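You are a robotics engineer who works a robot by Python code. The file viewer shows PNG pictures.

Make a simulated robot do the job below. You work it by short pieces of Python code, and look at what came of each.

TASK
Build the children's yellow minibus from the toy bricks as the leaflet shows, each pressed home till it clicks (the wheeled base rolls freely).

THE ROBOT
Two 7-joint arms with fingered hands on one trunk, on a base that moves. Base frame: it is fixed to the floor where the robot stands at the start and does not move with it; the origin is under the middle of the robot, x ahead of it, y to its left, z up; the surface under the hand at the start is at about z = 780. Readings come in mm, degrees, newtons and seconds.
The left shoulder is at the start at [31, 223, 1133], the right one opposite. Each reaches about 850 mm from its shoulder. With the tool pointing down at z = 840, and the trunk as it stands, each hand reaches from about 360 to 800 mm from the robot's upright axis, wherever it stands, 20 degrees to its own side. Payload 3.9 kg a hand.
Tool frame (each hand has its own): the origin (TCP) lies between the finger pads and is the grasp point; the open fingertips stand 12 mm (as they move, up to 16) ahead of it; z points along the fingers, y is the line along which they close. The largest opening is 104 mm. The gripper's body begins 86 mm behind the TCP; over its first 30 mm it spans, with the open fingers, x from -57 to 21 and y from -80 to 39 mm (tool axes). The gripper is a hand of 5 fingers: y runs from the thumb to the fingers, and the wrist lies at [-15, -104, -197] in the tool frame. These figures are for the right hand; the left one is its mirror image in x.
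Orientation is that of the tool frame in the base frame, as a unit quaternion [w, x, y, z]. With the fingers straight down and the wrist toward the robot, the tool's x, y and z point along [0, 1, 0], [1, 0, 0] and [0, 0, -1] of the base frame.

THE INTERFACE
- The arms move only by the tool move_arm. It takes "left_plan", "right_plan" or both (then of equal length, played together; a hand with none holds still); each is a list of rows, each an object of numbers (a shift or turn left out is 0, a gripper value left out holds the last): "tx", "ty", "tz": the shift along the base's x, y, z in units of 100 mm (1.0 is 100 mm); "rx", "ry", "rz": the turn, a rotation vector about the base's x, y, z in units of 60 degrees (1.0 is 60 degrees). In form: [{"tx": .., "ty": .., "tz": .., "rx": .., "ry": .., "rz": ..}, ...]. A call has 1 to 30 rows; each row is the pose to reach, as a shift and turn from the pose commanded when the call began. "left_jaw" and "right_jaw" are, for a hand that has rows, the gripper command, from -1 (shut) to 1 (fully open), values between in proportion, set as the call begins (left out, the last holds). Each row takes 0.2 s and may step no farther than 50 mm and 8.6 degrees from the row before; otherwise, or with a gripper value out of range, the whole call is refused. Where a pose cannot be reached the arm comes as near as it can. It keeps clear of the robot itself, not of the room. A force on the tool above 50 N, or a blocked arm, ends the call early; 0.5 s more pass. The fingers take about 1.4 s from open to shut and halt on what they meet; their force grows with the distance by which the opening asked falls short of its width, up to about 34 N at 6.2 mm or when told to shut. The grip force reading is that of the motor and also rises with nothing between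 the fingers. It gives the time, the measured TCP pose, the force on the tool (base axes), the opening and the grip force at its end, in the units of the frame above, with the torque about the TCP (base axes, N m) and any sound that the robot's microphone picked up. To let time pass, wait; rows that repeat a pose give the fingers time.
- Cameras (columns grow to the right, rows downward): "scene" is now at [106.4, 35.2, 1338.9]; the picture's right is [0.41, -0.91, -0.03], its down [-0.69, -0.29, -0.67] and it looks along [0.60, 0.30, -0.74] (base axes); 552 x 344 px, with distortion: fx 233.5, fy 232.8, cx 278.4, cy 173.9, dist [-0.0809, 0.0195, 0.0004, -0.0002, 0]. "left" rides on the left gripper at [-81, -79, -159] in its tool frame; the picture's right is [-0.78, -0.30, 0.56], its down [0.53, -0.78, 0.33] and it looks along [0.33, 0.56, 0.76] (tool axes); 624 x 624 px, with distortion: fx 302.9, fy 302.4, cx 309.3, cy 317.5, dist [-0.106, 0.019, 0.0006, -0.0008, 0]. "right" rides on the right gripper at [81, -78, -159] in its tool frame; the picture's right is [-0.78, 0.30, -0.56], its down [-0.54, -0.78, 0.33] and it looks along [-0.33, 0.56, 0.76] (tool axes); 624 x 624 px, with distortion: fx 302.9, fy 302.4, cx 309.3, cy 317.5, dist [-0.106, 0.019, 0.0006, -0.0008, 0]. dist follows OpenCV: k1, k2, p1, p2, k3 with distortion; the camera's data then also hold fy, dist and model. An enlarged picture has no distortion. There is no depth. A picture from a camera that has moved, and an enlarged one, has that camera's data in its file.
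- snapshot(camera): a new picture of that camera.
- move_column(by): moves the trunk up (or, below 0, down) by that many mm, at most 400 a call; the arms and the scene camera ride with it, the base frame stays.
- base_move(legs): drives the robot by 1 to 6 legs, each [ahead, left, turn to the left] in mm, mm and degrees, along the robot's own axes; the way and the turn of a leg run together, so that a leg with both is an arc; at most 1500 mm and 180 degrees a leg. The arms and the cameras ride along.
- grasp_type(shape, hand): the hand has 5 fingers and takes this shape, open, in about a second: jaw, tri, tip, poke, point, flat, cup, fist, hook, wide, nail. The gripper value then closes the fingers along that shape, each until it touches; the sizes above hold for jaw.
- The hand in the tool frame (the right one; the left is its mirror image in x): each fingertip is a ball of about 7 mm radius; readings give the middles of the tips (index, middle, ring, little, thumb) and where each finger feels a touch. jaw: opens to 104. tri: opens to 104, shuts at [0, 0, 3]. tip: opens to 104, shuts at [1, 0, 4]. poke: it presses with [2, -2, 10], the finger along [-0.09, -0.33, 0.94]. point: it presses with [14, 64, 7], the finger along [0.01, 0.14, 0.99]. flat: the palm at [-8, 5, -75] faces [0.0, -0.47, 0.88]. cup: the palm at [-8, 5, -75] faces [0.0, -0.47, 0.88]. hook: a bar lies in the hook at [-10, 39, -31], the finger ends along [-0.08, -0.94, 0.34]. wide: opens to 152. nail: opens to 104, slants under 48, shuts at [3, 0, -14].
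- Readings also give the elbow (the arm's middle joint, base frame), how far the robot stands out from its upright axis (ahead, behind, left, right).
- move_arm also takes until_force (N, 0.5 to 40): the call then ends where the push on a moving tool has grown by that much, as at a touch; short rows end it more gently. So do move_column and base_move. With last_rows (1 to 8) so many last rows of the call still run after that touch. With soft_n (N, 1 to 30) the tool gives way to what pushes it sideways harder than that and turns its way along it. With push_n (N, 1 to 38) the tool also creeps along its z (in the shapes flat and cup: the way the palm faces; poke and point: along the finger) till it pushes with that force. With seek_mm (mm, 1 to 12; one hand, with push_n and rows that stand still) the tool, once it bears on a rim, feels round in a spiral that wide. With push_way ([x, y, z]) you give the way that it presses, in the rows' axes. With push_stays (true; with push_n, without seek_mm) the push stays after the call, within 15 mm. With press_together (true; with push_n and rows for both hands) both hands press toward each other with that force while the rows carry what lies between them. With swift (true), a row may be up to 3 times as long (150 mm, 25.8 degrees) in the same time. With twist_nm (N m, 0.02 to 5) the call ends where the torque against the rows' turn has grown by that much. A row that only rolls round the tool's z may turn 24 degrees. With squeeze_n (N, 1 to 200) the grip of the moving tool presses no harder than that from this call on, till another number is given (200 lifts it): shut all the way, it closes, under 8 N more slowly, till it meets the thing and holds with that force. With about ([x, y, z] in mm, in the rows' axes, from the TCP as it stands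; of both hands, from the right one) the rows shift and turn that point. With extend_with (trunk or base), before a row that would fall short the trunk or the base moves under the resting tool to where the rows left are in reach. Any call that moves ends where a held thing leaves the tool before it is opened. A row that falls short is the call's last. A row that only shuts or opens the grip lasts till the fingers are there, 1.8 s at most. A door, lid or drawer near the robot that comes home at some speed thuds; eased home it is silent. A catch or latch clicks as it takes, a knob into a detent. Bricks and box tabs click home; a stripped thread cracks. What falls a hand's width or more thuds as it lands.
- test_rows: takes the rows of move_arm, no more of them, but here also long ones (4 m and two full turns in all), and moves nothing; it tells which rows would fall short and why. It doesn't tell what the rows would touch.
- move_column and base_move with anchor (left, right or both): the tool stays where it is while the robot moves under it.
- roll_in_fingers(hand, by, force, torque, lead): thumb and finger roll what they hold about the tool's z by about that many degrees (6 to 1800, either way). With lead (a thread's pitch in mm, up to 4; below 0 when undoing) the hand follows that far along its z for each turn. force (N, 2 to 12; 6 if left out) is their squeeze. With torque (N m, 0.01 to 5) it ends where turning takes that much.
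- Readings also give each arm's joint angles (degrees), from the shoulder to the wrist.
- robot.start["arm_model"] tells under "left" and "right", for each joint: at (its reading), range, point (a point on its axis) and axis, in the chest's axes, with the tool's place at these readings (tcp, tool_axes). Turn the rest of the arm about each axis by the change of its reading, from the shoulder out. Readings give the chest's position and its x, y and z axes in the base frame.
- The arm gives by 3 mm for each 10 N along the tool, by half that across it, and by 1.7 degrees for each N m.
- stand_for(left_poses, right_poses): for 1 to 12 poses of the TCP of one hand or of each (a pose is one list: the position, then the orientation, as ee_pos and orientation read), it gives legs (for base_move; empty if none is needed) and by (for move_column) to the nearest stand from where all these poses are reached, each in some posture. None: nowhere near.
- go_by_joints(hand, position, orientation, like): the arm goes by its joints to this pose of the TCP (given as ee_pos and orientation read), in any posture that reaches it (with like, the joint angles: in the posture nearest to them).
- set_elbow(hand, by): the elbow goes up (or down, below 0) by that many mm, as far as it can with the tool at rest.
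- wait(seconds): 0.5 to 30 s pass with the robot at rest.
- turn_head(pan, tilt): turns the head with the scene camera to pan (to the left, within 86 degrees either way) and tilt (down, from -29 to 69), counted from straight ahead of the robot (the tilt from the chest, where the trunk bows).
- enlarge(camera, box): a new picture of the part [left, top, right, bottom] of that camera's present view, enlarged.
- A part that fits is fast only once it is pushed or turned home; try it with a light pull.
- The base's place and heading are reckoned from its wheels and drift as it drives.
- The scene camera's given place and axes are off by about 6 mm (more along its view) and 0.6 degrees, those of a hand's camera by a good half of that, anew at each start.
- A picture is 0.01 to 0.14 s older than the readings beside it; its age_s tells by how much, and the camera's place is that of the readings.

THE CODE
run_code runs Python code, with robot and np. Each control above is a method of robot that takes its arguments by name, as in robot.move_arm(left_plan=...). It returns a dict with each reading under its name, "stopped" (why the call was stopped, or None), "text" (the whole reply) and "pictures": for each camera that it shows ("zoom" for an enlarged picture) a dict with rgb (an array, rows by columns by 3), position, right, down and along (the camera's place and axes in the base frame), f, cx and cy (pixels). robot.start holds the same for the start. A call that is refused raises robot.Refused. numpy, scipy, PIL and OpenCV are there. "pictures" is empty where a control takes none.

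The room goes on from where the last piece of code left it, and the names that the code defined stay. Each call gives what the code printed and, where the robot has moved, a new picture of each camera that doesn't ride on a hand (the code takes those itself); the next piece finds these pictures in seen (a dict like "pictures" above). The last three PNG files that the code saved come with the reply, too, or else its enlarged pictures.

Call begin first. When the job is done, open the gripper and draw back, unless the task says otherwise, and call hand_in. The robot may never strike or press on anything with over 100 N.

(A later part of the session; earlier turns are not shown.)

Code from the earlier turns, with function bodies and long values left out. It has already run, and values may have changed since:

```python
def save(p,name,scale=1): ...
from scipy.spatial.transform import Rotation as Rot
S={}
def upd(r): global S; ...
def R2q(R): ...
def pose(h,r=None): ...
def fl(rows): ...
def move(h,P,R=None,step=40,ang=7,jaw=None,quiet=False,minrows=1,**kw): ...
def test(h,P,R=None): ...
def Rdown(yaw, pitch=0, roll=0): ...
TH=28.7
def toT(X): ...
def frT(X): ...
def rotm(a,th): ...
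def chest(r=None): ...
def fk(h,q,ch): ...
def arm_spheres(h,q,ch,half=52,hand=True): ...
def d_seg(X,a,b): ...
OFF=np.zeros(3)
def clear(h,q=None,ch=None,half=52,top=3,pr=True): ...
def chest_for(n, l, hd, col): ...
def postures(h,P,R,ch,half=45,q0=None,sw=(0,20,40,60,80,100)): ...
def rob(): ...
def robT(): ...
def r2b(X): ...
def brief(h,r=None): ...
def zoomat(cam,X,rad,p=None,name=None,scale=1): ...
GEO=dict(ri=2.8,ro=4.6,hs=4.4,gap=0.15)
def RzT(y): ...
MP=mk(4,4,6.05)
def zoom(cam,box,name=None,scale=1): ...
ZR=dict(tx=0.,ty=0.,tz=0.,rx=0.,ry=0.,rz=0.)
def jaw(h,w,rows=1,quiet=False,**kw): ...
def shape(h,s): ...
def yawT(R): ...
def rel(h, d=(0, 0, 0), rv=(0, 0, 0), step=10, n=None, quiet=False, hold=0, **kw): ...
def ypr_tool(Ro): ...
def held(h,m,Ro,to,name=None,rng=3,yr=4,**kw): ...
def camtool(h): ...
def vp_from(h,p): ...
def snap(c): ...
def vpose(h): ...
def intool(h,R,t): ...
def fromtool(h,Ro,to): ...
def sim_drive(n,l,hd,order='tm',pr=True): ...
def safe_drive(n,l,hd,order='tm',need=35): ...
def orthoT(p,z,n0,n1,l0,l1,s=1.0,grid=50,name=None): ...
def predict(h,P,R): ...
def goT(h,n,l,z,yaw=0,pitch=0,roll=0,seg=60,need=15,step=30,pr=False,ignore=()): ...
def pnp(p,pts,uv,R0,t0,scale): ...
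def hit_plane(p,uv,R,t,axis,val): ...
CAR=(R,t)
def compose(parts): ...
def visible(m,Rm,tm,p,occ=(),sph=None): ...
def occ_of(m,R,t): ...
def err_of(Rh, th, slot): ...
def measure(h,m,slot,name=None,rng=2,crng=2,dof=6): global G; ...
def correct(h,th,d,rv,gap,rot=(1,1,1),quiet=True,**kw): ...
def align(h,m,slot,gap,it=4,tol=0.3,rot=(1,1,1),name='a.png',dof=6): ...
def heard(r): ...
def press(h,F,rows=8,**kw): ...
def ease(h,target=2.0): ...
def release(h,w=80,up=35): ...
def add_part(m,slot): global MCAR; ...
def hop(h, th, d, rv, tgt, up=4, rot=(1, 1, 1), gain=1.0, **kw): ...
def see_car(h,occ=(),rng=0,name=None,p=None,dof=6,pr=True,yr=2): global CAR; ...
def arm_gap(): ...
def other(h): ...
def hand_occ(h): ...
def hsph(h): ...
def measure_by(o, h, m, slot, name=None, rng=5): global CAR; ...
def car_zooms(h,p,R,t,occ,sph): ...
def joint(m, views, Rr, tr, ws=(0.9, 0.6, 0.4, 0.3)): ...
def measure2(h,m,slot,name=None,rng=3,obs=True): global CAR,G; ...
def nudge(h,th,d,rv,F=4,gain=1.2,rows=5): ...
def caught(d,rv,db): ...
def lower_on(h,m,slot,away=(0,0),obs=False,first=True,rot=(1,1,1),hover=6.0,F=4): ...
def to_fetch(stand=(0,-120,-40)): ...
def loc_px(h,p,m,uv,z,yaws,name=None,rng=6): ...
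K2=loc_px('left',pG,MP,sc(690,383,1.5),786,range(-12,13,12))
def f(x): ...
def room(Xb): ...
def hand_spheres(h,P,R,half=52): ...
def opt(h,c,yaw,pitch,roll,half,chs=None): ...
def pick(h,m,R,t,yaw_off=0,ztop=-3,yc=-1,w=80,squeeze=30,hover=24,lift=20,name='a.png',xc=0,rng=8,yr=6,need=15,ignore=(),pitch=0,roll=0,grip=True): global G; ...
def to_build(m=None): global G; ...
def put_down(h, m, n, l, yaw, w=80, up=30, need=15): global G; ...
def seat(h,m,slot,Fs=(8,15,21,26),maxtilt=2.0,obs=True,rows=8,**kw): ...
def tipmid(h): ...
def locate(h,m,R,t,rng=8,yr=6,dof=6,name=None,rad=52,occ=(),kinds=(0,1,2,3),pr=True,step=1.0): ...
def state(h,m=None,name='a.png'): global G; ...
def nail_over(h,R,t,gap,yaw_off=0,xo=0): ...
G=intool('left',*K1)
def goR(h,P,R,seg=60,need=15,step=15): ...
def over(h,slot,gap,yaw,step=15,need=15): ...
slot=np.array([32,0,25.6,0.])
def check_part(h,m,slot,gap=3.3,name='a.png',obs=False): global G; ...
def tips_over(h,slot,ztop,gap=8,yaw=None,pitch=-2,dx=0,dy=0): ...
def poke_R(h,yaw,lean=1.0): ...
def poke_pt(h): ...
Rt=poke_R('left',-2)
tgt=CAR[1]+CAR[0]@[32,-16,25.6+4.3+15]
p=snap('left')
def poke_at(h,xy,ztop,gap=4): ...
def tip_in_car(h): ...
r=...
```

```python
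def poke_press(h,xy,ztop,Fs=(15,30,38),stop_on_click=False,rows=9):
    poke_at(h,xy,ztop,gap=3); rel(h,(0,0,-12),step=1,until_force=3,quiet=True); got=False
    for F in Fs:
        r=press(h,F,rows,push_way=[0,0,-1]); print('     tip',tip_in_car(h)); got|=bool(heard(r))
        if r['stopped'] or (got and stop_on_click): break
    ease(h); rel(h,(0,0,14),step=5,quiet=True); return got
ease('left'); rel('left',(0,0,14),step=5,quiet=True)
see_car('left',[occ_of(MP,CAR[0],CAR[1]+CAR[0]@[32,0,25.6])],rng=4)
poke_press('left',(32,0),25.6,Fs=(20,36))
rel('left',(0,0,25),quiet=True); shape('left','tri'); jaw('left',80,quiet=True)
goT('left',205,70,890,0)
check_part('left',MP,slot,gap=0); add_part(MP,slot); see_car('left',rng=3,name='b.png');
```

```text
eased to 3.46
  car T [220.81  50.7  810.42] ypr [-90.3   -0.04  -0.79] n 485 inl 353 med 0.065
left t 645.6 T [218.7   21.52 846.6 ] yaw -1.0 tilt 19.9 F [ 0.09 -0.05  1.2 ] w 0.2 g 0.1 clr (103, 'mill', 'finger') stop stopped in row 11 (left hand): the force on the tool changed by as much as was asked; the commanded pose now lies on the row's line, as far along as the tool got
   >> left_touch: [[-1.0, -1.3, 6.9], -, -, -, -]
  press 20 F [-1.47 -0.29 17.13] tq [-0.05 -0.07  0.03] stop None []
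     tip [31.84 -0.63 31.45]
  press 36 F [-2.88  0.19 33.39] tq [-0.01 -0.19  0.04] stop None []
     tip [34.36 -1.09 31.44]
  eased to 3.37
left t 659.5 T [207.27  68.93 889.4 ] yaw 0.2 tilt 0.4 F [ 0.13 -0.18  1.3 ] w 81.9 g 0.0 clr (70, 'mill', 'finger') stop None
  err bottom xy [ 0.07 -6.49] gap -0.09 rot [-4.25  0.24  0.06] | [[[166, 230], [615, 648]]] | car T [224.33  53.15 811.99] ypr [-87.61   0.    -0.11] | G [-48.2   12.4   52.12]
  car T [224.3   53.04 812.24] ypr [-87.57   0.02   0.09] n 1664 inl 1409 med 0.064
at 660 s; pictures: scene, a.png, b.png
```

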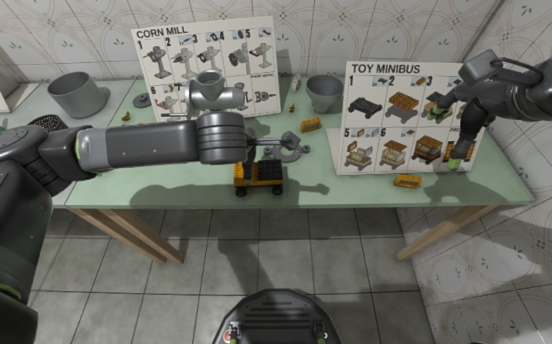

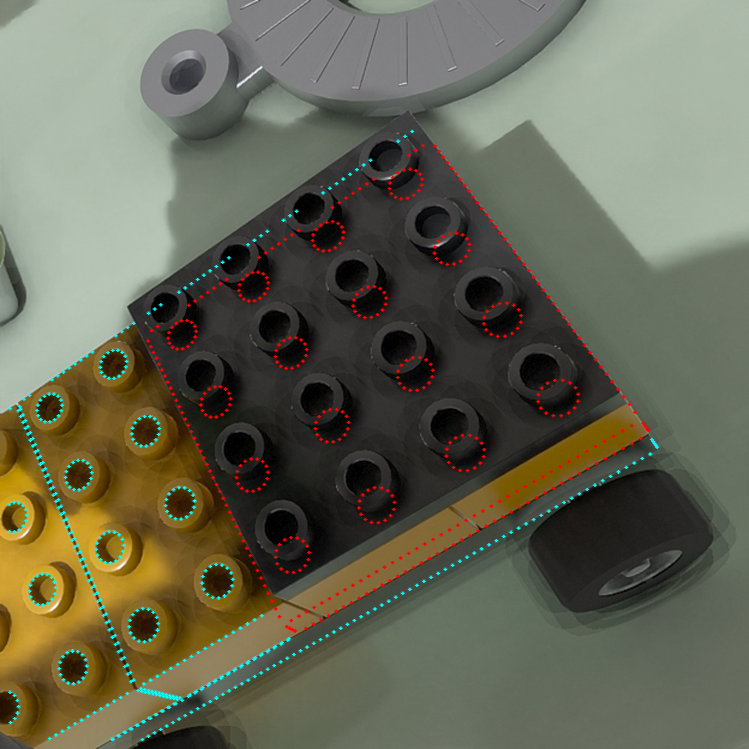

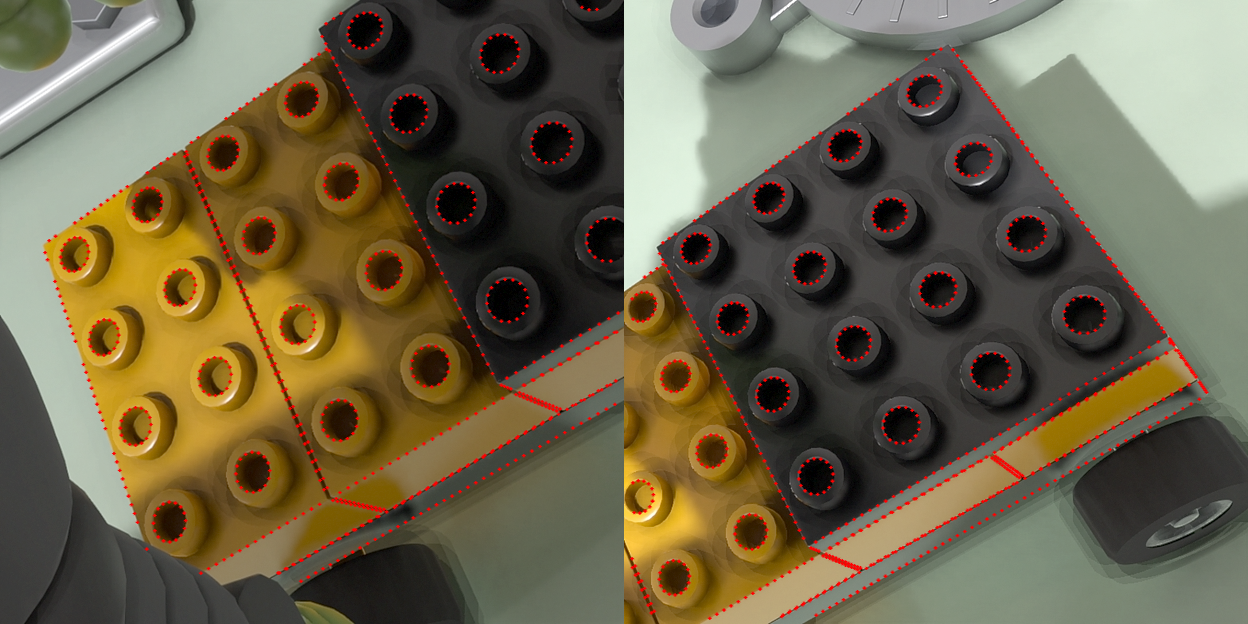

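```python
def best_for(h,c,yaw,stands,half=30,pitch=0,roll=0):
    P=frT(c); R=Rdown(yaw+TH,pitch,roll)
    for st in stands:
        res=postures(h,P,R,chest_for(*st),half,sw=(40,60,75,90,105))
        print(' ',yaw,st,[(r[1],r[0],r[2][0][1][:4]+'-'+r[2][0][2][:4]) for r in res],res[2][3:] if len(res)>2 else None)
sts=[(20,-200,-50,0.3),(20,-200,-50,0.7),(20,-270,-55,0.3),(20,-270,-55,0.7),(20,-270,-40,0.5)]
print('K2'); best_for('left',[618,-503,784],6,sts); best_for('left',[618,-503,784],-84,sts)
print('Y1'); best_for('left',[616,-600,784],0,sts[2:]); best_for('left',[616,-600,784],-90,sts[2:])
print('Y2'); best_for('left',[508,-590,784],-124,sts[2:]); best_for('left',[508,-590,784],-34,sts[2:])
print('W3'); best_for('left',[518,-430,812],-122,sts,39); best_for('left',[518,-430,812],-32,sts,15); best_for('left',[518,-430,812],58,sts,39)
```

```text
K2
  6 (20, -200, -50, 0.3) [(105, -13, 'leaf-uppe'), (90, 12, 'leaf-uppe'), (75, 36, 'leaf-uppe'), (60, 44, 'leaf-fore'), (40, 41, 'leaf-fore')] (array([  73.,   20., -108.,   52.,   50.,  -67.,  109.]), 583)
  6 (20, -200, -50, 0.7) [(105, -33, 'leaf-uppe'), (90, -8, 'leaf-uppe'), (75, 16, 'leaf-uppe'), (60, 38, 'leaf-uppe'), (40, 51, 'leaf-fore')] (array([  82.,   25., -108.,   64.,   52.,  -74.,  110.]), 555)
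  6 (20, -270, -55, 0.3) [(105, 0, 'leaf-uppe'), (90, 29, 'leaf-uppe'), (75, 56, 'wall-fing'), (60, 56, 'wall-fing'), (40, 56, 'wall-fing')] (array([  72.,   41., -106.,   77.,   42.,  -72.,  118.]), 517)
  6 (20, -270, -55, 0.7) [(105, -32, 'leaf-uppe'), (90, 0, 'leaf-uppe'), (75, 31, 'leaf-uppe'), (60, 54, 'leaf-uppe'), (40, 56, 'wall-fing')] (array([  81.,   46., -108.,   87.,   46.,  -77.,  118.]), 486)
  6 (20, -270, -40, 0.5) [(105, -32, 'leaf-uppe'), (90, -1, 'leaf-uppe'), (75, 28, 'leaf-uppe'), (60, 49, 'leaf-fore'), (40, 47, 'leaf-fore')] (array([  78.,   21., -110.,   65.,   49.,  -70.,  109.]), 554)
  -84 (20, -200, -50, 0.3) [(105, 8, 'leaf-uppe'), (90, 29, 'leaf-uppe'), (75, 48, 'wall-wris'), (60, 50, 'wall-wris'), (40, 54, 'wall-wris')] (array([  71.,   35., -102.,   51.,  114.,  -27.,  -33.]), 586)
  -84 (20, -200, -50, 0.7) [(105, -3, 'leaf-uppe'), (90, 12, 'leaf-uppe'), (75, 29, 'leaf-uppe'), (60, 45, 'leaf-uppe'), (40, 53, 'wall-wris')] (array([  79.,   41., -104.,   63.,  104.,  -29.,  -20.]), 558)
  -84 (20, -270, -55, 0.3) [(105, 4, 'leaf-uppe'), (90, 31, 'leaf-uppe'), (75, 46, 'wall-wris'), (60, 48, 'wall-wris'), (40, 56, 'wall-wris')] (array([ 64.,  56., -95.,  72.,  99., -24., -23.]), 535)
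  -84 (20, -270, -55, 0.7) [(105, -23, 'leaf-uppe'), (90, 4, 'leaf-uppe'), (75, 31, 'leaf-uppe'), (60, 45, 'wall-wris'), (40, 50, 'wall-wris')] (array([  75.,   61., -100.,   81.,   94.,  -27.,  -14.]), 505)
  -84 (20, -270, -40, 0.5) [(105, -15, 'leaf-uppe'), (90, 10, 'leaf-uppe'), (75, 32, 'leaf-uppe'), (60, 50, 'wall-wris'), (40, 55, 'wall-wris')] (array([  76.,   34., -105.,   59.,  113.,  -29.,  -34.]), 569)
Y1
  0 (20, -270, -55, 0.3) [(105, -9, 'leaf-uppe'), (90, 17, 'leaf-uppe'), (75, 33, 'rwal-cam'), (60, 33, 'rwal-cam'), (40, 33, 'rwal-cam')] (array([  73.,   25., -107.,   55.,   48.,  -65.,  107.]), 577)
  0 (20, -270, -55, 0.7) [(105, -33, 'leaf-uppe'), (90, -7, 'leaf-uppe'), (75, 18, 'leaf-uppe'), (60, 33, 'rwal-cam'), (40, 33, 'rwal-cam')] (array([  82.,   31., -108.,   67.,   51.,  -72.,  108.]), 548)
  0 (20, -270, -40, 0.5) [(105, -46, 'leaf-elbo'), (90, -29, 'leaf-elbo'), (75, -13, 'leaf-elbo'), (60, -3, 'leaf-fore'), (40, 0, 'leaf-fore')] (array([  76.,    1., -110.,   32.,   57.,  -61.,   92.]), 616)
  -90 (20, -270, -55, 0.3) [(105, 9, 'leaf-uppe'), (90, 29, 'leaf-uppe'), (75, 39, 'wall-wris'), (60, 41, 'wall-wris'), (40, 44, 'wall-wris')] (array([  70.,   37., -100.,   48.,  121.,  -30.,  -44.]), 592)
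  -90 (20, -270, -55, 0.7) [(105, -24, 'leaf-uppe'), (90, 0, 'leaf-uppe'), (75, 23, 'leaf-uppe'), (60, 38, 'wall-wris'), (40, 42, 'wall-wris')] (array([  78.,   44., -103.,   61.,  112.,  -31.,  -31.]), 563)
  -90 (20, -270, -40, 0.5) [] None
Y2
  -124 (20, -270, -55, 0.3) [(105, 4, 'leaf-uppe'), (90, 29, 'leaf-uppe'), (75, 51, 'leaf-uppe'), (60, 71, 'leaf-uppe'), (40, 80, 'leaf-uppe')] (array([  71.,   38., -103.,   60.,  129.,  -40.,  -72.]), 566)
  -124 (20, -270, -55, 0.7) [(105, -28, 'leaf-uppe'), (90, 0, 'leaf-uppe'), (75, 26, 'leaf-uppe'), (60, 48, 'leaf-uppe'), (40, 59, 'leaf-uppe')] (array([  80.,   43., -105.,   71.,  125.,  -40.,  -63.]), 537)
  -124 (20, -270, -40, 0.5) [(105, -26, 'leaf-uppe'), (90, -7, 'leaf-uppe'), (75, 12, 'leaf-uppe'), (60, 28, 'leaf-uppe'), (40, 33, 'leaf-uppe')] (array([  76.,   14., -107.,   41.,  137.,  -50.,  -79.]), 604)
  -34 (20, -270, -55, 0.3) [(105, -7, 'leaf-uppe'), (90, 2, 'leaf-wris'), (75, 4, 'leaf-wris'), (60, 6, 'leaf-wris'), (40, 2, 'leaf-fore')] (array([  74.,   35., -111.,   86.,   33.,  -59.,  101.]), 489)
  -34 (20, -270, -55, 0.7) [(105, -38, 'leaf-uppe'), (90, -3, 'leaf-uppe'), (75, 3, 'leaf-wris'), (60, 5, 'leaf-wris'), (40, 5, 'leaf-fore')] (array([  83.,   39., -112.,   95.,   37.,  -64.,  100.]), 456)
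  -34 (20, -270, -40, 0.5) [(105, -40, 'leaf-uppe'), (90, -5, 'leaf-uppe'), (75, 2, 'leaf-wris'), (60, -3, 'leaf-fore'), (40, -12, 'leaf-fore')] (array([  80.,   16., -113.,   75.,   41.,  -55.,   92.]), 524)
W3
  -122 (20, -200, -50, 0.3) [(105, 18, 'redb-thum'), (90, 18, 'redb-thum'), (75, 18, 'redb-thum'), (60, 18, 'redb-thum'), (40, 18, 'redb-thum')] (array([  74.,   48., -103.,   76.,  123.,  -39.,  -68.]), 522)
  -122 (20, -200, -50, 0.7) [(105, 18, 'redb-thum'), (90, 18, 'redb-thum'), (75, 18, 'redb-thum'), (60, 18, 'redb-thum'), (40, 18, 'redb-thum')] (array([  84.,   53., -107.,   84.,  121.,  -41.,  -61.]), 494)
  -122 (20, -270, -55, 0.3) [(105, 18, 'redb-thum'), (90, 18, 'redb-thum'), (75, 18, 'redb-thum'), (60, 18, 'redb-thum'), (40, 18, 'redb-thum')] (array([ 63.,  67., -93.,  90., 117., -38., -67.]), 473)
  -122 (20, -270, -55, 0.7) [(105, 6, 'leaf-uppe'), (90, 18, 'redb-thum'), (75, 18, 'redb-thum'), (60, 18, 'redb-thum'), (40, 18, 'redb-thum')] (array([  78.,   72., -101.,   98.,  117.,  -41.,  -61.]), 444)
  -122 (20, -270, -40, 0.5) [(105, 18, 'redb-thum'), (90, 18, 'redb-thum'), (75, 18, 'redb-thum'), (60, 18, 'redb-thum'), (40, 18, 'redb-thum')] (array([  80.,   47., -106.,   81.,  124.,  -43.,  -70.]), 507)
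  -32 (20, -200, -50, 0.3) [(105, -4, 'leaf-wris'), (90, -2, 'leaf-wris'), (75, 0, 'leaf-wris'), (60, 3, 'leaf-wris'), (40, 4, 'leaf-wris')] (array([  77.,   45., -112.,  101.,   30.,  -62.,  102.]), 433)
  -32 (20, -200, -50, 0.7) [(105, -4, 'leaf-wris'), (90, -2, 'leaf-wris'), (75, 0, 'leaf-wris'), (60, 2, 'leaf-wris'), (40, 4, 'leaf-wris')] (array([  87.,   48., -113.,  109.,   35.,  -66.,  100.]), 401)
  -32 (20, -270, -55, 0.3) [(105, -4, 'leaf-wris'), (90, -2, 'leaf-wris'), (75, 0, 'leaf-wris'), (60, 3, 'leaf-wris'), (40, 4, 'leaf-wris')] (array([  68.,   63., -107.,  115.,   21.,  -64.,  103.]), 375)
  -32 (20, -270, -55, 0.7) [(105, -4, 'leaf-wris'), (90, -2, 'leaf-wris'), (75, 0, 'leaf-wris'), (60, 3, 'leaf-wris'), (40, 3, 'leaf-wris')] (array([  82.,   67., -113.,  123.,   27.,  -67.,  101.]), 338)
  -32 (20, -270, -40, 0.5) [(105, -4, 'leaf-wris'), (90, -3, 'leaf-wris'), (75, -1, 'leaf-wris'), (60, 2, 'leaf-wris'), (40, 4, 'leaf-wris')] (array([  82.,   44., -114.,  107.,   30.,  -61.,   97.]), 405)
  58 (20, -200, -50, 0.3) [(105, -7, 'leaf-uppe'), (90, -2, 'leaf-wris'), (75, -2, 'leaf-wris'), (60, -3, 'leaf-wris'), (40, -3, 'leaf-wris')] (array([  78.,   20., -110.,   66.,   74.,  -97.,  159.]), 550)
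  58 (20, -200, -50, 0.7) [(105, -3, 'leaf-uppe'), (90, -2, 'leaf-wris'), (75, -3, 'leaf-wris'), (60, -3, 'leaf-wris'), (40, -3, 'leaf-wris')] (array([  86.,   24., -110.,   75.,   78., -102.,  162.]), 523)
  58 (20, -270, -55, 0.3) [(105, -3, 'leaf-wris'), (90, -3, 'leaf-wris'), (75, -3, 'leaf-wris'), (60, -3, 'leaf-wris'), (40, -3, 'leaf-wris')] (array([  77.,   39., -110.,   89.,   71.,  -97.,  169.]), 478)
  58 (20, -270, -55, 0.7) [(105, -3, 'leaf-wris'), (90, -3, 'leaf-wris'), (75, -3, 'leaf-wris'), (60, -3, 'leaf-wris'), (40, -3, 'leaf-wris')] (array([  80.,   44., -103.,   97.,   71., -107.,  169.]), 448)
  58 (20, -270, -40, 0.5) [(105, -9, 'leaf-uppe'), (90, -2, 'leaf-wris'), (75, -3, 'leaf-wris'), (60, -3, 'leaf-wris'), (40, -3, 'leaf-wris')] (array([  83.,   20., -112.,   77.,   73.,  -99.,  160.]), 517)
at 660 s; pictures: none, as the robot has not moved
```

```python
o=robT(); print(o)
def RobT(a,r,z): # ahead,right in robot axes -> table
    return toT(r2b([a,-r,z]))
goT('left',175,120,930,0); goT('left',190,210,1070,0)
for a,r_,z,yw in [(300,400,900,-30),(200,470,720,-45),(60,480,600,-60)]:
    test('right',frT(RobT(a,r_,z)),Rdown(TH+o[2]+yw))
```

```text
[-232.56    7.73   -1.2 ]
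left t 661.4 T [175.73 119.61 929.4 ] yaw 0.2 tilt 0.4 F [-0.45  0.02 -0.2 ] w 81.9 g 0.0 clr (72, 'mill', 'finger') stop None
left t 664.3 T [ 190.03  210.5  1071.  ] yaw 0.2 tilt 0.5 F [ 0.29 -0.73  0.7 ] w 81.9 g 0.1 clr (78, 'mill', 'finger') stop None
right hand would fall short: row 4, 5, 6 (row 4: joint 4 at its end (1 is at the shoulder); short by 33.0 mm and 3.0 degrees; the last pose is in reach with the trunk moved by 50.0 mm; with extend_with the robot looks for a place from which the rows are in reach)
right fingertips at the last pose, as now bent (base frame): [[301.0, -317.0, 898.0], [302.0, -334.0, 897.0], [234.0, -347.0, 957.0], [233.0, -359.0, 963.0], [183.0, -320.0, 899.0]]
right hand would fall short: row 3, 4, 5, 6, 7, 8, 9, 10, 11 (row 3: joint 4 at its end (1 is at the shoulder); short by 36.0 mm and 3.0 degrees; another posture of the arm reaches the last pose; with extend_with the robot looks for a place from which the rows are in reach)
right fingertips at the last pose, as now bent (base frame): [[244.0, -441.0, 718.0], [240.0, -457.0, 717.0], [172.0, -452.0, 777.0], [168.0, -464.0, 783.0], [129.0, -413.0, 719.0]]
right hand would fall short: row 2, 3, 4, 5, 6, 7, 8, 9, 10, 11, 12, 13, 14, 15 (row 2: joint 4 at its end (1 is at the shoulder); short by 20.0 mm and 2.0 degrees; another posture of the arm reaches the last pose; with extend_with the robot looks for a place from which the rows are in reach)
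right fingertips at the last pose, as now bent (base frame): [[120.0, -529.0, 598.0], [112.0, -544.0, 597.0], [47.0, -521.0, 657.0], [41.0, -531.0, 663.0], [17.0, -472.0, 599.0]]
at 664 s; pictures: scene
```

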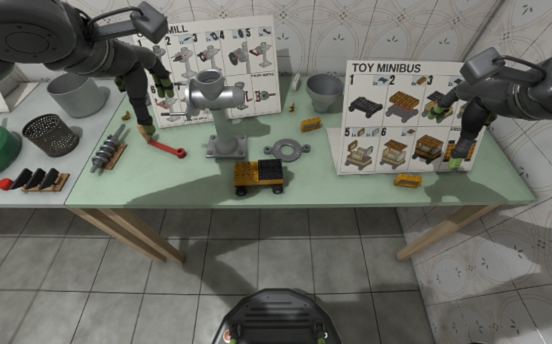

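```python
_room2=room
def room(Xb):
    d=_room2(Xb); X=toT(Xb)-OFF
    dn=np.maximum(148-X[:,0],0); dz=np.maximum(np.maximum(X[:,2]-780,680-X[:,2]),0)
    d['edge']=np.where(X[:,2]<775,np.hypot(dn,dz),999.)
    d['leg']=d_seg(X,[197,-677,0],[197,-677,750])-35
    d['shelf']=np.hypot(np.maximum(X[:,0]+725,0),np.maximum(X[:,1]+405,0))
    return d
Q_TRAVEL=np.array(S['right_joint angles']); Q_PARK=np.array([-5,22,-10,55,-100,20,-115.])
r=upd(robot.move_column(by=110)); Q_TRAVEL=np.array(S['right_joint angles']); print(Q_TRAVEL)
p0_,hd=rob(); Rb=rotm([0,0,1],np.radians(hd))
for s in np.linspace(0,1,7):
    q=Q_TRAVEL+(Q_PARK-Q_TRAVEL)*s; P,R,pts,_=fk('right',q,chest()); print(round(s,2),'tcp',(P-p0_)@Rb,'elb',(pts[3]-p0_)@Rb,clear('right',q,pr=False)[:2])
print(clear('right',Q_PARK,chest_for(20,-260,-55,0.3),pr=False)[:3],clear('right',Q_PARK,chest_for(-240,10,0,1),pr=False)[:3])
```

```text
[  66.1   68.6  -38.5  133.4 -111.6  101.9 -118.9]
0.0 tcp [ 371.08 -286.86 1159.85] elb [ 133.81 -519.83 1216.78] [(165, 'rwall', 'elbow'), (214, 'leaf', 'finger')]
0.17 tcp [ 428.01 -238.74 1121.18] elb [ 154.58 -499.88 1170.1 ] [(141, 'leaf', 'finger'), (170, 'rib', 'finger')]
0.33 tcp [ 479.75 -208.88 1069.36] elb [ 158.07 -475.23 1116.24] [(66, 'leaf', 'finger'), (89, 'rib', 'finger')]
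0.5 tcp [ 520.15 -204.1   992.65] elb [ 142.74 -446.34 1061.35] [(-8, 'leaf', 'finger'), (0, 'rib', 'finger')]
0.67 tcp [ 531.81 -224.48  881.74] elb [ 109.13 -413.7  1011.72] [(-15, 'leaf', 'finger'), (37, 'rib', 'finger')]
0.83 tcp [ 488.82 -262.16  740.07] elb [  59.83 -377.89  973.13] [(-32, 'edge', 'hand'), (7, 'leaf', 'thumb')]
1.0 tcp [ 367.45 -302.79  591.17] elb [  -0.81 -339.48  950.18] [(39, 'edge', 'thumb'), (148, 'leaf', 'cam')]
[(-41, 'rwall', 'cam'), (152, 'leg', 'thumb'), (153, 'edge', 'thumb')] [(87, 'edge', 'cam'), (225, 'leaf', 'cam'), (242, 'leg', 'cam')]
at 666 s; pictures: scene
```

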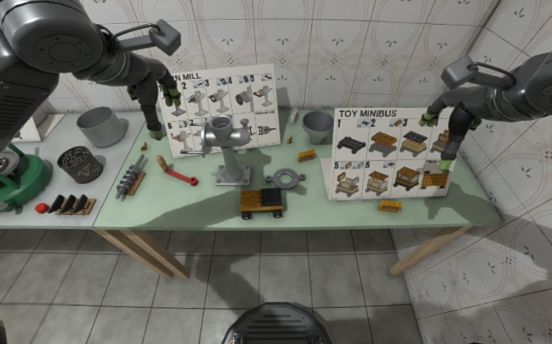

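```python
WP=[Q_TRAVEL,np.array([20,45,-25,136,-108,80,-118.]),np.array([-25,25,-5,115,-100,50,-115.]),np.array([-30,22,0,60,-100,30,-115.]),np.array([-18,20,0,25,-100,10,-115.])]
chb=chest_for(-380,8,0,0.17)
for a,b in zip(WP[:-1],WP[1:]):
    for s in (0.33,0.66,1):
        q=a+(b-a)*s; P,R,pts,_=fk('right',q,chb); print('tcp',toT(P)-[-380,8,0],'elb',toT(pts[3])-[-380,8,0],clear('right',q,chb,pr=False)[:2])
for st in [(20,-260,-55,0.3),(20,-260,-55,0.8),(-240,10,0,1),(0,-120,-40,0.6),(-240,10,-55,0.2)]: print(st,clear('right',WP[-1],chest_for(*st),pr=False)[:2], fk('right',WP[-1],chest_for(*st))[0][2])
```

```text
tcp [ 364.24 -215.43 1083.2 ] elb [ 157.63 -503.44 1152.24] [(185, 'rwall', 'elbow'), (299, 'rib', 'finger')]
tcp [ 327.51 -143.8  1035.47] elb [ 148.59 -478.68 1090.07] [(209, 'rwall', 'elbow'), (303, 'leaf', 'finger')]
tcp [ 281.68  -80.76 1010.02] elb [ 112.58 -448.59 1029.68] [(239, 'rwall', 'elbow'), (334, 'shelf', 'upper')]
tcp [289.7  -58.33 983.65] elb [  56.12 -421.46  989.47] [(267, 'rwall', 'elbow'), (321, 'leaf', 'finger')]
tcp [298.28 -62.47 939.22] elb [ -14.41 -392.08  968.27] [(269, 'shelf', 'elbow'), (292, 'leaf', 'finger')]
tcp [288.34 -96.1  867.08] elb [ -94.16 -359.79  970.83] [(194, 'shelf', 'elbow'), (280, 'leaf', 'finger')]
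tcp [ 281.62 -168.79  737.67] elb [-103.02 -355.15  972.26] [(187, 'shelf', 'elbow'), (207, 'edge', 'finger')]
tcp [ 221.05 -249.69  618.31] elb [-111.85 -350.48  974.04] [(179, 'shelf', 'elbow'), (289, 'edge', 'cam')]
tcp [ 106.28 -330.59  524.25] elb [-120.93 -345.64  976.25] [(172, 'shelf', 'elbow'), (271, 'rwall', 'cam')]
tcp [  81.65 -375.59  488.7 ] elb [-102.47 -342.14  966.15] [(191, 'shelf', 'elbow'), (246, 'rwall', 'cam')]
tcp [  49.28 -416.05  462.77] elb [ -83.26 -338.62  957.35] [(210, 'shelf', 'elbow'), (227, 'rwall', 'cam')]
tcp [   9.68 -451.49  446.78] elb [ -62.76 -334.97  949.69] [(215, 'rwall', 'cam'), (230, 'shelf', 'wrist')]
(20, -260, -55, 0.3) [(146, 'rwall', 'cam'), (296, 'shelf', 'finger')] 428.70217403948334
(20, -260, -55, 0.8) [(156, 'rwall', 'cam'), (285, 'shelf', 'finger')] 359.8674559939677
(-240, 10, 0, 1) [(217, 'rwall', 'cam'), (351, 'shelf', 'wrist')] 332.63504817014996
(0, -120, -40, 0.6) [(197, 'rwall', 'cam'), (336, 'shelf', 'wrist')] 387.2721405751599
(-240, 10, -55, 0.2) [(106, 'shelf', 'cam'), (413, 'rwall', 'cam')] 442.59829895420995
at 666 s; pictures: none, as the robot has not moved
```

```python
WP=[Q_TRAVEL,np.array([20,50,-15,130,-105,60,-118.]),np.array([-25,30,5,105,-100,25,-115.]),np.array([-28,22,0,55,-100,20,-115.]),np.array([-18,20,0,28,-100,10,-115.])]
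def go_q(h,q,need=40):
    q0=np.array(S[h+'_joint angles']); c=min(clear(h,q0+(q-q0)*s,pr=False)[0] for s in np.linspace(0,1,8)); assert c[0]>=need,c
    P,R,_,_=fk(h,q,chest())
    r=upd(robot.go_by_joints(hand=h,position=[float(x) for x in P],orientation=R2q(R),like=[float(x) for x in q])); print(c,r[h+'_joint angles'],r['stopped']); return r
safe_drive(-380,8,0,'mt')
for q in WP[1:]:
    go_q('right',q); brief('right')
```

```text
sim {'left': (150, 'mill', 'finger'), 'right': (165, 'rwall', 'elbow')}
drive [[-147.4, -2.8, 0.0], [0.0, 0.0, 1.2]] -> [-380.2     8.98    0.1 ] stop None out [496.0, 319.0, 536.0, 600.0]
(166, 'rwall', 'elbow') [30.0, 63.9, -31.2, 130.4, -101.3, 44.7, -113.7] None
right t 670.8 T [  -5.8  -100.34 1100.9 ] yaw 6.5 tilt 56.8 F [ 0.89 -0.03 -0.2 ] w 102.1 g 0.0 clr (178, 'rwall', 'elbow') stop None
(178, 'leaf', 'finger') [-25.1, 29.3, 5.5, 105.1, -100.2, 25.6, -115.3] None
right t 673.3 T [   7.41 -262.17  859.6 ] yaw -36.9 tilt 87.4 F [-0.01 -0.22 -0.3 ] w 102.1 g 0.0 clr (190, 'leaf', 'finger') stop None
(111, 'edge', 'finger') [-28.3, 21.9, 0.1, 55.1, -99.3, 19.6, -116.0] None
right t 675.5 T [-267.21 -367.08  518.5 ] yaw -111.6 tilt 54.2 F [0.25 0.66 0.1 ] w 102.1 g 0.0 clr (175, 'shelf', 'elbow') stop None
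(175, 'shelf', 'elbow') [-18.6, 19.9, 0.0, 28.9, -101.2, 9.7, -113.6] None
right t 677.5 T [-342.8 -435.6  459.7] yaw -127.7 tilt 38.7 F [-0.42  0.69  0.1 ] w 102.1 g 0.0 clr (223, 'rwall', 'cam') stop None
at 678 s; pictures: scene
```

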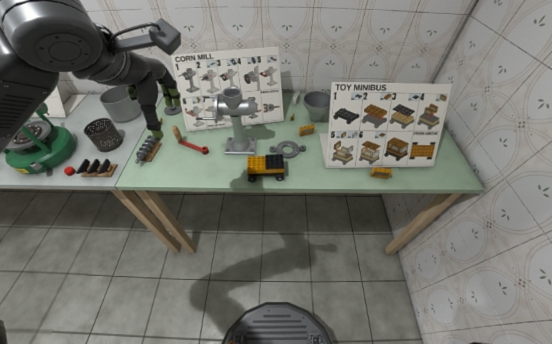

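```python
safe_drive(-170,0,0,'mt')
safe_drive(10,-255,-55,'tm')
upd(robot.turn_head(pan=25,tilt=52)); brief('left'); brief('right')
pH=snap('left'); orthoT(pH,786,380,760,-760,-150,1.6,50,'a.png'); save(pH,'b.png',1.3)
```

```text
sim {'left': (135, 'mill', 'finger'), 'right': (214, 'rwall', 'cam')}
drive [[210.1, -9.4, 0.0]] -> [-170.19   -2.25    0.1 ] stop None out [497.0, 319.0, 536.0, 511.0]
  sim {'left': (112, 'leaf', 'finger'), 'right': (138, 'rwall', 'cam')}
drive [[0.0, 0.0, -55.1], [310.4, 2.6, 0.0]] -> [   3.97 -255.95  -56.2 ] stop None out [493.0, 321.0, 537.0, 511.0]
left t 685.8 T [ 411.44 -491.46 1179.7 ] yaw -55.1 tilt 0.3 F [ 0.34 -0.42  0.2 ] w 81.9 g 0.2 clr (113, 'leaf', 'thumb') stop None
right t 685.8 T [-344.75 -533.49  457.3 ] yaw -184.1 tilt 38.7 F [-0.05 -0.09 -0.3 ] w 102.1 g 0.0 clr (145, 'rwall', 'cam') stop None
at 686 s; pictures: scene, a.png, b.png
```

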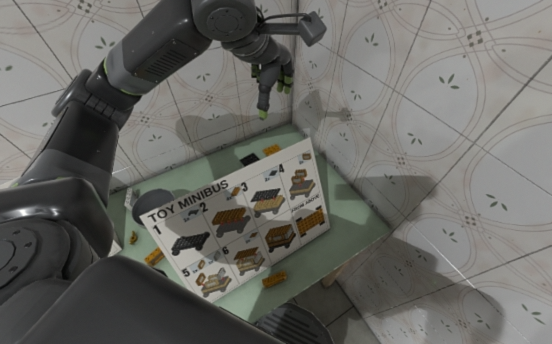

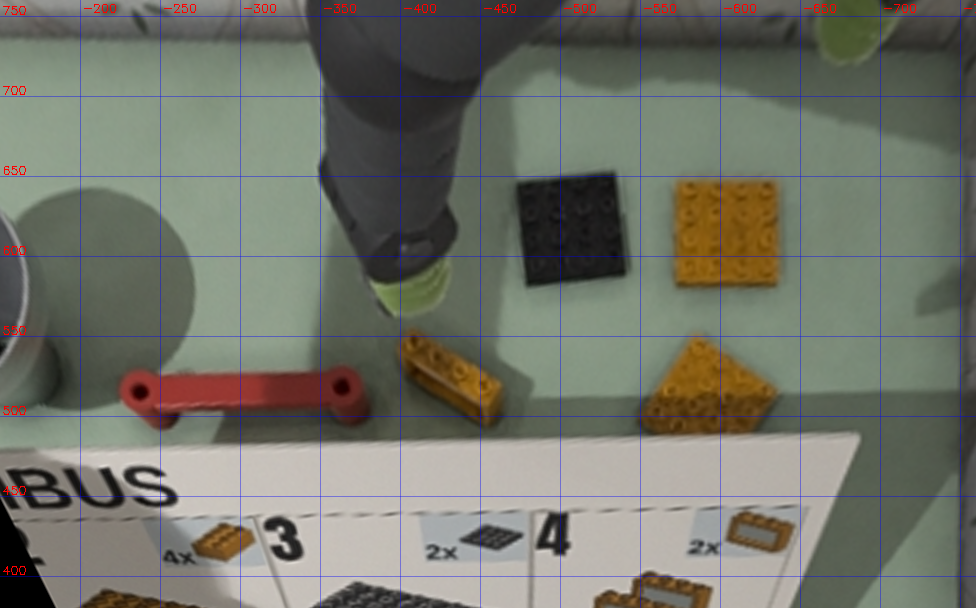

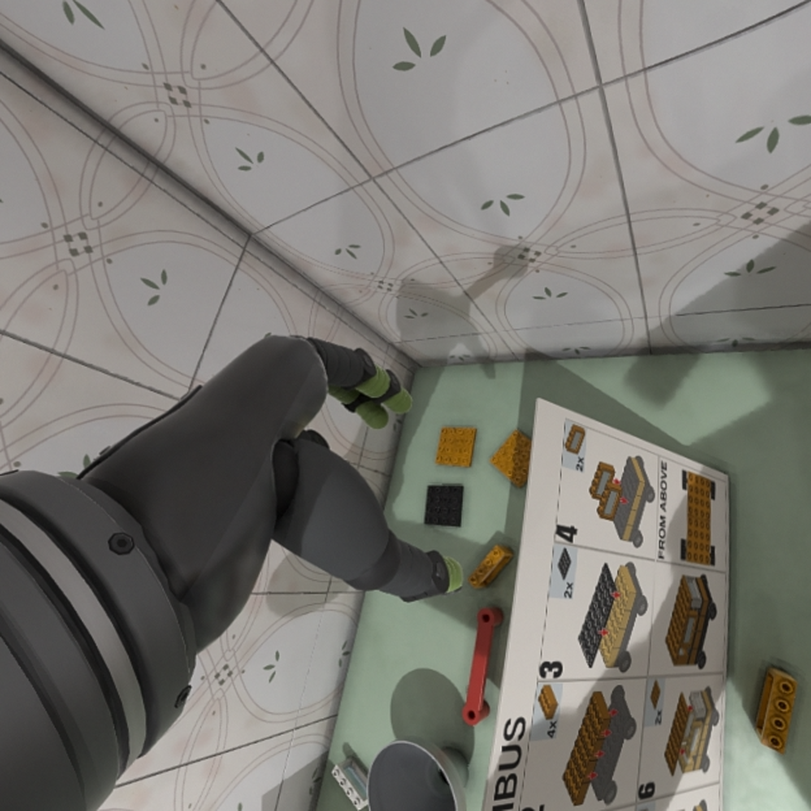

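```python
def arm_clear(h,q=None):
    q=S[h+'_joint angles'] if q is None else q; C,r,nm=arm_spheres(h,q,chest(),hand=False); C=C[:15]; r=r[:15]
    return min((round(float((d-r).min())),k,nm[int((d-r).argmin())]) for k,d in room(C).items())
def goE(h,n,l,z,yaw=0,pitch=0,roll=0,seg=45,want=40,need=15,step=25):
    P=frT([n,l,z]); R=Rdown(yaw+TH,pitch,roll); p0_,R0=pose(h)
    rv=Rot.from_matrix(R@R0.T).as_rotvec(); k=int(max(1,np.ceil(np.linalg.norm(P-p0_)/seg),np.ceil(np.degrees(np.linalg.norm(rv))/20)))
    for j in range(1,k+1):
        Pj=p0_+(P-p0_)*j/k; Rj=Rot.from_rotvec(rv*j/k).as_matrix()@R0
        c,e,q=predict(h,Pj,Rj); a=arm_clear(h,q)
        if a[0]<want and a[1] in ('leaf','mill','funnel'):
            r=upd(robot.set_elbow(hand=h,by=40)); c,e,q=predict(h,Pj,Rj); print('   elbow up: predicted',a,'->',arm_clear(h,q),r['stopped'])
        if c[0][0]<need: print('  HALT',j,k,c[:2]); brief(h); return False
        r=move(h,Pj,Rj,step=step,quiet=True); print('   ',toT(r[h+'_ee_pos']),'elb',toT(r[h+'_elbow']),arm_clear(h),'chest z',r['chest position'][2])
        if r['stopped'] or 'out of reach' in r['text']: brief(h); return False
    brief(h); return True
shape('left','nail'); jaw('left',58,quiet=True)
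goT('left',580,-490,1130,-20) and goE('left',615,-505,950,6) and goE('left',617,-507,850,6)
```

```text
left t 691.8 T [ 580.2  -488.89 1129.7 ] yaw -19.9 tilt 0.2 F [-0.04  0.14 -0.2 ] w 57.3 g 0.0 clr (97, 'wall', 'finger') stop None
    [ 586.52 -493.6  1092.4 ] elb [ 519.74 -165.98 1199.5 ] (105, 'leaf', 'upper') chest z 1255.2
    [ 593.42 -494.53 1058.7 ] elb [ 516.4  -166.89 1186.7 ] (95, 'leaf', 'upper') chest z 1255.2
    [ 600.17 -498.45 1023.4 ] elb [ 512.76 -176.87 1170.5 ] (85, 'leaf', 'upper') chest z 1255.2
    [ 610.   -502.35  985.1 ] elb [ 507.79 -187.6  1154.7 ] (72, 'leaf', 'upper') chest z 1255.2
    [ 613.35 -504.98  950.5 ] elb [ 498.99 -195.55 1143.  ] (61, 'leaf', 'upper') chest z 1255.7
left t 696.5 T [ 613.35 -504.98  950.5 ] yaw 5.9 tilt 0.1 F [0.27 0.08 0.3 ] w 57.3 g 0.0 clr (61, 'leaf', 'upper') stop None
    [ 614.88 -505.94  915.9 ] elb [ 492.63 -200.51 1128.4 ] (49, 'leaf', 'upper') chest z 1255.7
   elbow up: predicted (37, 'leaf', 'upper') -> (71, 'leaf', 'fore') None
    [ 615.45 -505.11  883.9 ] elb [ 503.89 -209.52 1160.  ] (71, 'leaf', 'fore') chest z 1255.7
    [ 617.05 -507.58  850.3 ] elb [ 495.87 -218.13 1143.7 ] (60, 'leaf', 'upper') chest z 1255.7
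left t 700.5 T [ 617.05 -507.58  850.3 ] yaw 6.0 tilt 0.3 F [-0.25 -0.66 -0.1 ] w 57.3 g 0.0 clr (46, 'leaf', 'wrist') stop None
at 701 s; pictures: scene
```

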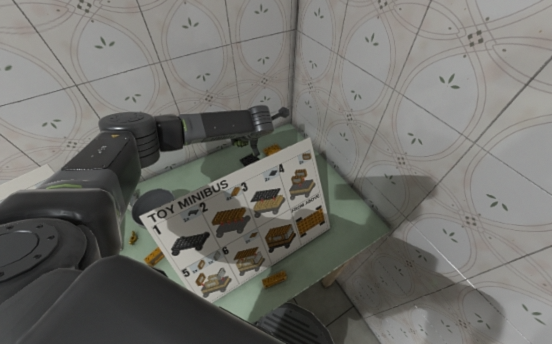

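```python
def nail_pick(h,PL,xo=3.8,yaw_off=0,rng=8,name='a.png',wclose=53.5,sq=7):
    global G
    R,t,i,z=locate(h,MP,*PL,rng=rng,yr=4,name=name)
    if i['inl']<220: print('BAD FIT'); return False
    nail_over(h,R,t,28,yaw_off,xo)
    for k in range(5):
        R,t,i,z=locate(h,MP,R,t,rng=3,yr=2,name=name,pr=False); G=intool(h,R,t); e=ypr_tool(G[0]); e[0]=(e[0]+45)%90-45; print('  in tool',G[1],e,i['inl'],i['n'])
        if i['inl']<220: print('BAD FIT'); return False
        if k>0 and abs(G[1][0]-xo)<0.6 and abs(G[1][1]+0.7)<0.8 and abs(e[0])<1: break
        r=nail_over(h,R,t,12+(k%2)*2,yaw_off,xo)
        if r['stopped']: return False
    print('  arm',arm_clear(h))
    r=rel(h,(0,0,-15),step=1,until_force=2,quiet=True); G=intool(h,R,t)
    press(h,3,5); state(h,MP,name)
    r=upd(robot.move_arm(**{h+'_plan':[ZR]*10,h+'_jaw':float(wclose/52-1)},squeeze_n=sq,push_n=3)); state(h,MP,name)
    for k in range(5):
        rel(h,(0,0,1.2 if k<3 else 3.0),step=1.2,quiet=True,hold=2); state(h,MP,name)
        if G[1][2]>1.5: print('SLIPPED'); return False
    return True
r=upd(robot.set_elbow(hand='left',by=20)); print(arm_clear('left'))
print(nail_pick('left',K2))
```

```text
(67, 'leaf', 'fore')
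  loc T [ 617.42 -506.55  786.34] ypr [ 6.07  0.01 -0.05] s 2.86 n 453 inl 415 med 0.031
  in tool [ 2.93  0.87 20.56] [ 0.11  0.44 -0.12] 321 348
  in tool [ 3.88 -0.14  4.93] [0.08 0.06 0.33] 262 292
  arm (46, 'leaf', 'upper')
left t 707.3 T [ 617.72 -510.11  782.6 ] yaw 6.0 tilt 0.2 F [0.57 0.83 1.9 ] w 58.4 g 0.0 clr (42, 'leaf', 'upper') stop stopped in row 10 (left hand): the force on the tool changed by as much as was asked; the commanded pose now lies on the row's line, as far along as the tool got
   >> left_touch: [[0.0, 32.3, -3.6], -, -, -, [-0.2, -33.0, -3.3]]
  press 3 F [ 0.13 -0.41  2.18] tq [0.01 0.   0.02] stop None []
  w 57.6 g 0.0 Fz 2.18 tips [0.2, 35.7, -6.5] [0.6, -37.2, -7.3] touch ([-0.2, 32.0, -2.7], [0.4, -31.7, -3.2]) None
  held: t [ 4.19 -0.19 -3.1 ] ypr [0.12 0.09 0.37] n 289 inl 258 med 0.037
   top z 785.7
  w 56.9 g 4.9 Fz 3.46 tips [0.8, 34.2, -7.7] [-0.1, -35.1, -8.7] touch ([0.1, 30.4, -2.1], [0.1, -31.6, -2.7]) None
  held: t [ 4.03 -0.65 -1.91] ypr [ 0.07 -0.14  0.07] n 281 inl 263 med 0.035
   top z 784.5
  w 56.8 g 4.9 Fz 3.62 tips [0.8, 34.2, -7.7] [-0.1, -33.5, -8.2] touch ([1.8, 32.0, -1.0], [0.1, -31.3, -2.0]) None
  held: t [ 3.88 -0.39 -1.58] ypr [ 0.09 -0.21  0.15] n 284 inl 254 med 0.037
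   top z 784.5
  w 56.6 g 7.5 Fz 0.88 tips [-1.7, 33.7, -7.2] [0.1, -34.9, -8.1] touch ([1.6, 30.5, -1.4], [2.1, -32.3, 0.3]) None
  held: t [ 3.48 -0.66 -1.39] ypr [ 0.28 -0.3   0.15] n 289 inl 266 med 0.034
   top z 785.3
  w 56.6 g 6.8 Fz 0.45 tips [-1.7, 33.7, -7.2] [0.1, -34.9, -8.1] touch ([2.9, 31.9, -0.7], [2.1, -32.4, -0.4]) None
  held: t [ 3.39 -0.65 -1.35] ypr [ 0.3  -0.32  1.02] n 299 inl 265 med 0.04
   top z 785.6
  w 56.6 g 7.4 Fz 0.03 tips [-1.7, 33.7, -7.2] [-0.1, -34.1, -7.7] touch ([4.2, 31.8, -0.2], [2.2, -32.1, 1.8]) None
  held: t [ 3.2  -0.7  -1.22] ypr [ 0.51 -0.43  5.23] n 302 inl 295 med 0.041
   top z 788.7
  w 56.6 g 7.1 Fz 0.03 tips [-1.7, 33.7, -7.2] [-0.1, -34.1, -7.7] touch ([4.3, 32.4, -1.1], [2.6, -31.7, 0.5]) None
  held: t [ 3.08 -0.83 -1.44] ypr [ 0.53 -0.31  5.15] n 313 inl 308 med 0.028
   top z 792.1
True
at 716 s; pictures: scene, a.png
```

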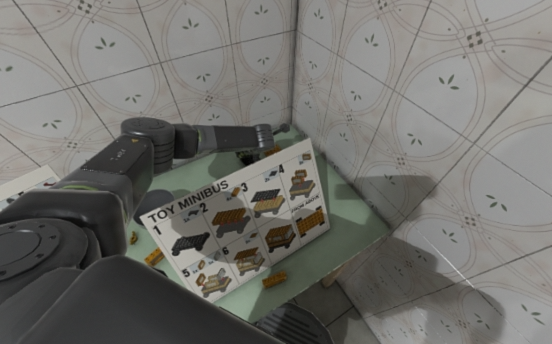

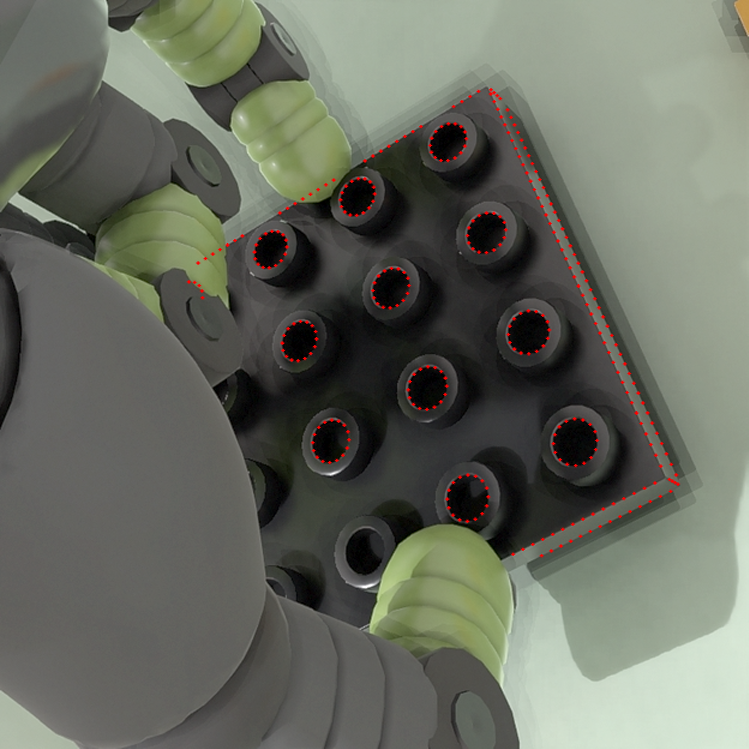

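```python
rel('left',(0,0,10),step=5,quiet=True)
for d_,rv_ in [((0,50,0),(0,0,-12)),((0,-50,0),(0,0,12)),((0,60,10),(0,0,-15))]:
    rel('left',d_,rv_,step=25,quiet=True); state('left',MP)
upd(robot.wait(seconds=10)); state('left',MP)
```

```text
w 56.2 g 7.1 Fz -0.2 tips [-0.3, 33.9, -8.3] [0.1, -34.3, -8.7] touch ([5.5, 32.0, -0.9], [4.0, -32.4, 0.6]) None
  held: t [ 3.72 -0.9  -1.83] ypr [ 0.31 -0.85  6.32] n 311 inl 300 med 0.026
   top z 803.6
  w 56.2 g 6.7 Fz -0.5 tips [-0.3, 33.9, -8.3] [2.0, -34.8, -7.8] touch ([5.3, 31.5, -1.5], [4.5, -32.1, 0.7]) None
  held: t [ 3.81 -0.82 -1.8 ] ypr [ 0.17 -0.91  6.69] n 313 inl 304 med 0.024
   top z 805.0
  w 56.2 g 6.5 Fz -0.5 tips [-0.3, 33.9, -8.3] [2.0, -34.8, -7.8] touch ([3.9, 32.1, -1.8], [4.4, -31.7, 1.4]) None
  held: t [ 3.8  -0.78 -1.79] ypr [ 0.17 -0.94  7.05] n 308 inl 297 med 0.033
   top z 813.1
  w 56.2 g 6.7 Fz -0.07 tips [-0.3, 33.9, -8.3] [2.0, -34.8, -7.8] touch ([4.6, 32.2, -0.4], [3.3, -32.2, 0.6]) None
  held: t [ 3.81 -0.77 -1.76] ypr [ 0.17 -0.95  7.09] n 309 inl 299 med 0.034
   top z 812.5
at 730 s; pictures: scene, a.png
```

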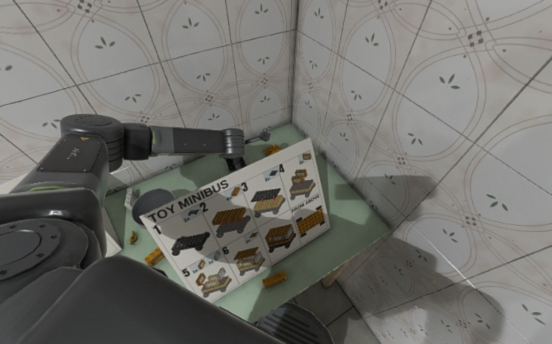

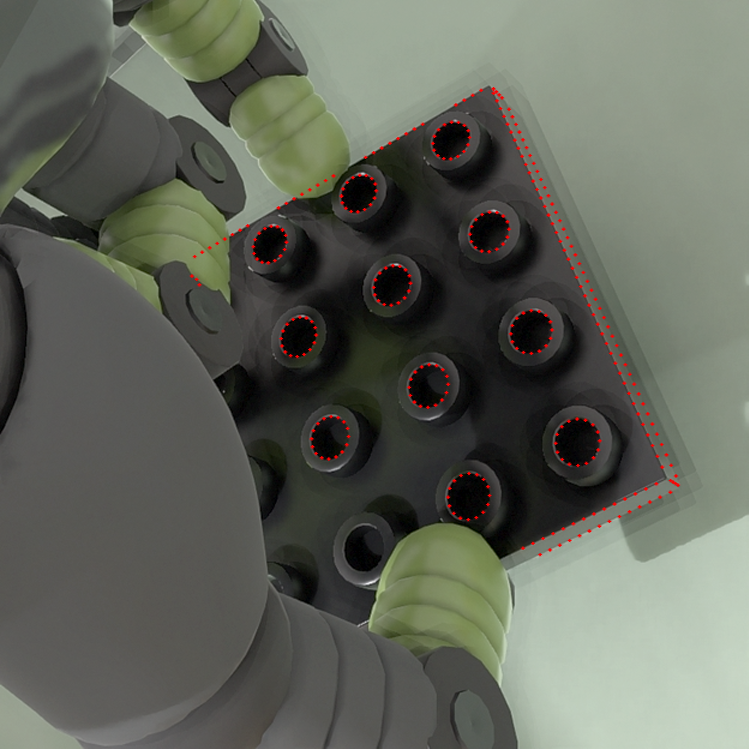

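```python
def far_to_build(m):
    global G
    o=robT(); c=toT(r2b([430,200,1180]))
    ok=goT('left',600,-460,1000,-10,step=20) and goT('left',570,-470,1150,-25,step=20) and goT('left',*c,o[2],step=20)
    G=held('left',m,*G)
    if not ok: return False
    safe_drive(-190,5,0,'mt'); G=held('left',m,*G); safe_drive(-240,10,0,'mt'); upd(robot.turn_head(pan=0,tilt=52))
    ok=goT('left',185,150,1150,0,step=20)
    r=upd(robot.move_column(by=float(S['trunk travel left (down, up)'][1]-135))); brief('left'); brief('right')
    G=held('left',m,*G,name='a.png'); return ok
print(far_to_build(MP))
```

```text
left t 734.2 T [ 598.68 -460.13 1001.  ] yaw -10.1 tilt 0.2 F [-0.08  0.27  0.4 ] w 56.0 g 6.7 clr (78, 'wall', 'finger') stop None
   >> left_touch: [[4.6, 32.4, -1.4], -, -, -, [4.1, -31.5, 1.5]]
left t 737.2 T [ 570.66 -469.87 1150.6 ] yaw -25.1 tilt 0.0 F [ 0.31 -0.06 -0.7 ] w 56.0 g 6.9 clr (109, 'wall', 'finger') stop None
   >> left_touch: [[5.4, 32.0, -0.8], -, -, -, [3.1, -32.4, 0.7]]
left t 741.1 T [ 413.42 -504.29 1178.8 ] yaw -56.0 tilt 0.5 F [ 0.09  1.2  -0.4 ] w 55.7 g 6.9 clr (112, 'leaf', 'thumb') stop None
   >> left_touch: [[3.9, 31.7, -0.5], -, -, -, [3.0, -31.9, -0.6]]
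  held: t [ 3.05 -0.49 -2.06] ypr [ 0.69 -0.09  8.12] n 302 inl 292 med 0.022
  sim {'left': (112, 'leaf', 'finger'), 'right': (143, 'shelf', 'cam')}
drive [[-325.0, -16.0, 0.0], [0.0, 0.0, 56.2]] -> [-186.09    2.24  -31.2 ] stop stopped in leg 2: the held thing left the tool; the commanded pose is now the measured one out [502.0, 319.0, 549.0, 511.0]
  (alias fixed)
  (alias fixed)
  held: t [-11.51   0.16  -2.81] ypr [-1.92  2.94  7.52] n 64 inl 46 med 0.091
  sim {'left': (138, 'mill', 'finger'), 'right': (177, 'shelf', 'wrist')}
drive [[-50.1, -21.3, 0.0], [0.0, 0.0, 31.2]] -> [-241.3    10.92    0.1 ] stop None out [502.0, 319.0, 549.0, 511.0]
left t 751.8 T [ 186.77  150.61 1149.7 ] yaw -0.3 tilt 0.3 F [ 0.57 -0.42  0.2 ] w 53.3 g 0.0 clr (136, 'mill', 'finger') stop None
left t 753.8 T [ 187.17  150.51 1038.2 ] yaw -0.3 tilt 0.3 F [-0.05 -0.09 -0.2 ] w 53.3 g 0.1 clr (70, 'mill', 'finger') stop None
right t 753.8 T [-203.59 -436.    343.7 ] yaw -127.8 tilt 38.8 F [-0.35  0.19  0.8 ] w 102.0 g 0.1 clr (221, 'rwall', 'cam') stop None
  (alias fixed)
  (alias fixed)
  held: t [-25.28   3.06   1.13] ypr [-6.41  4.94  7.71] n 53 inl 37 med 0.095
True
at 754 s; pictures: scene, a.png
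```

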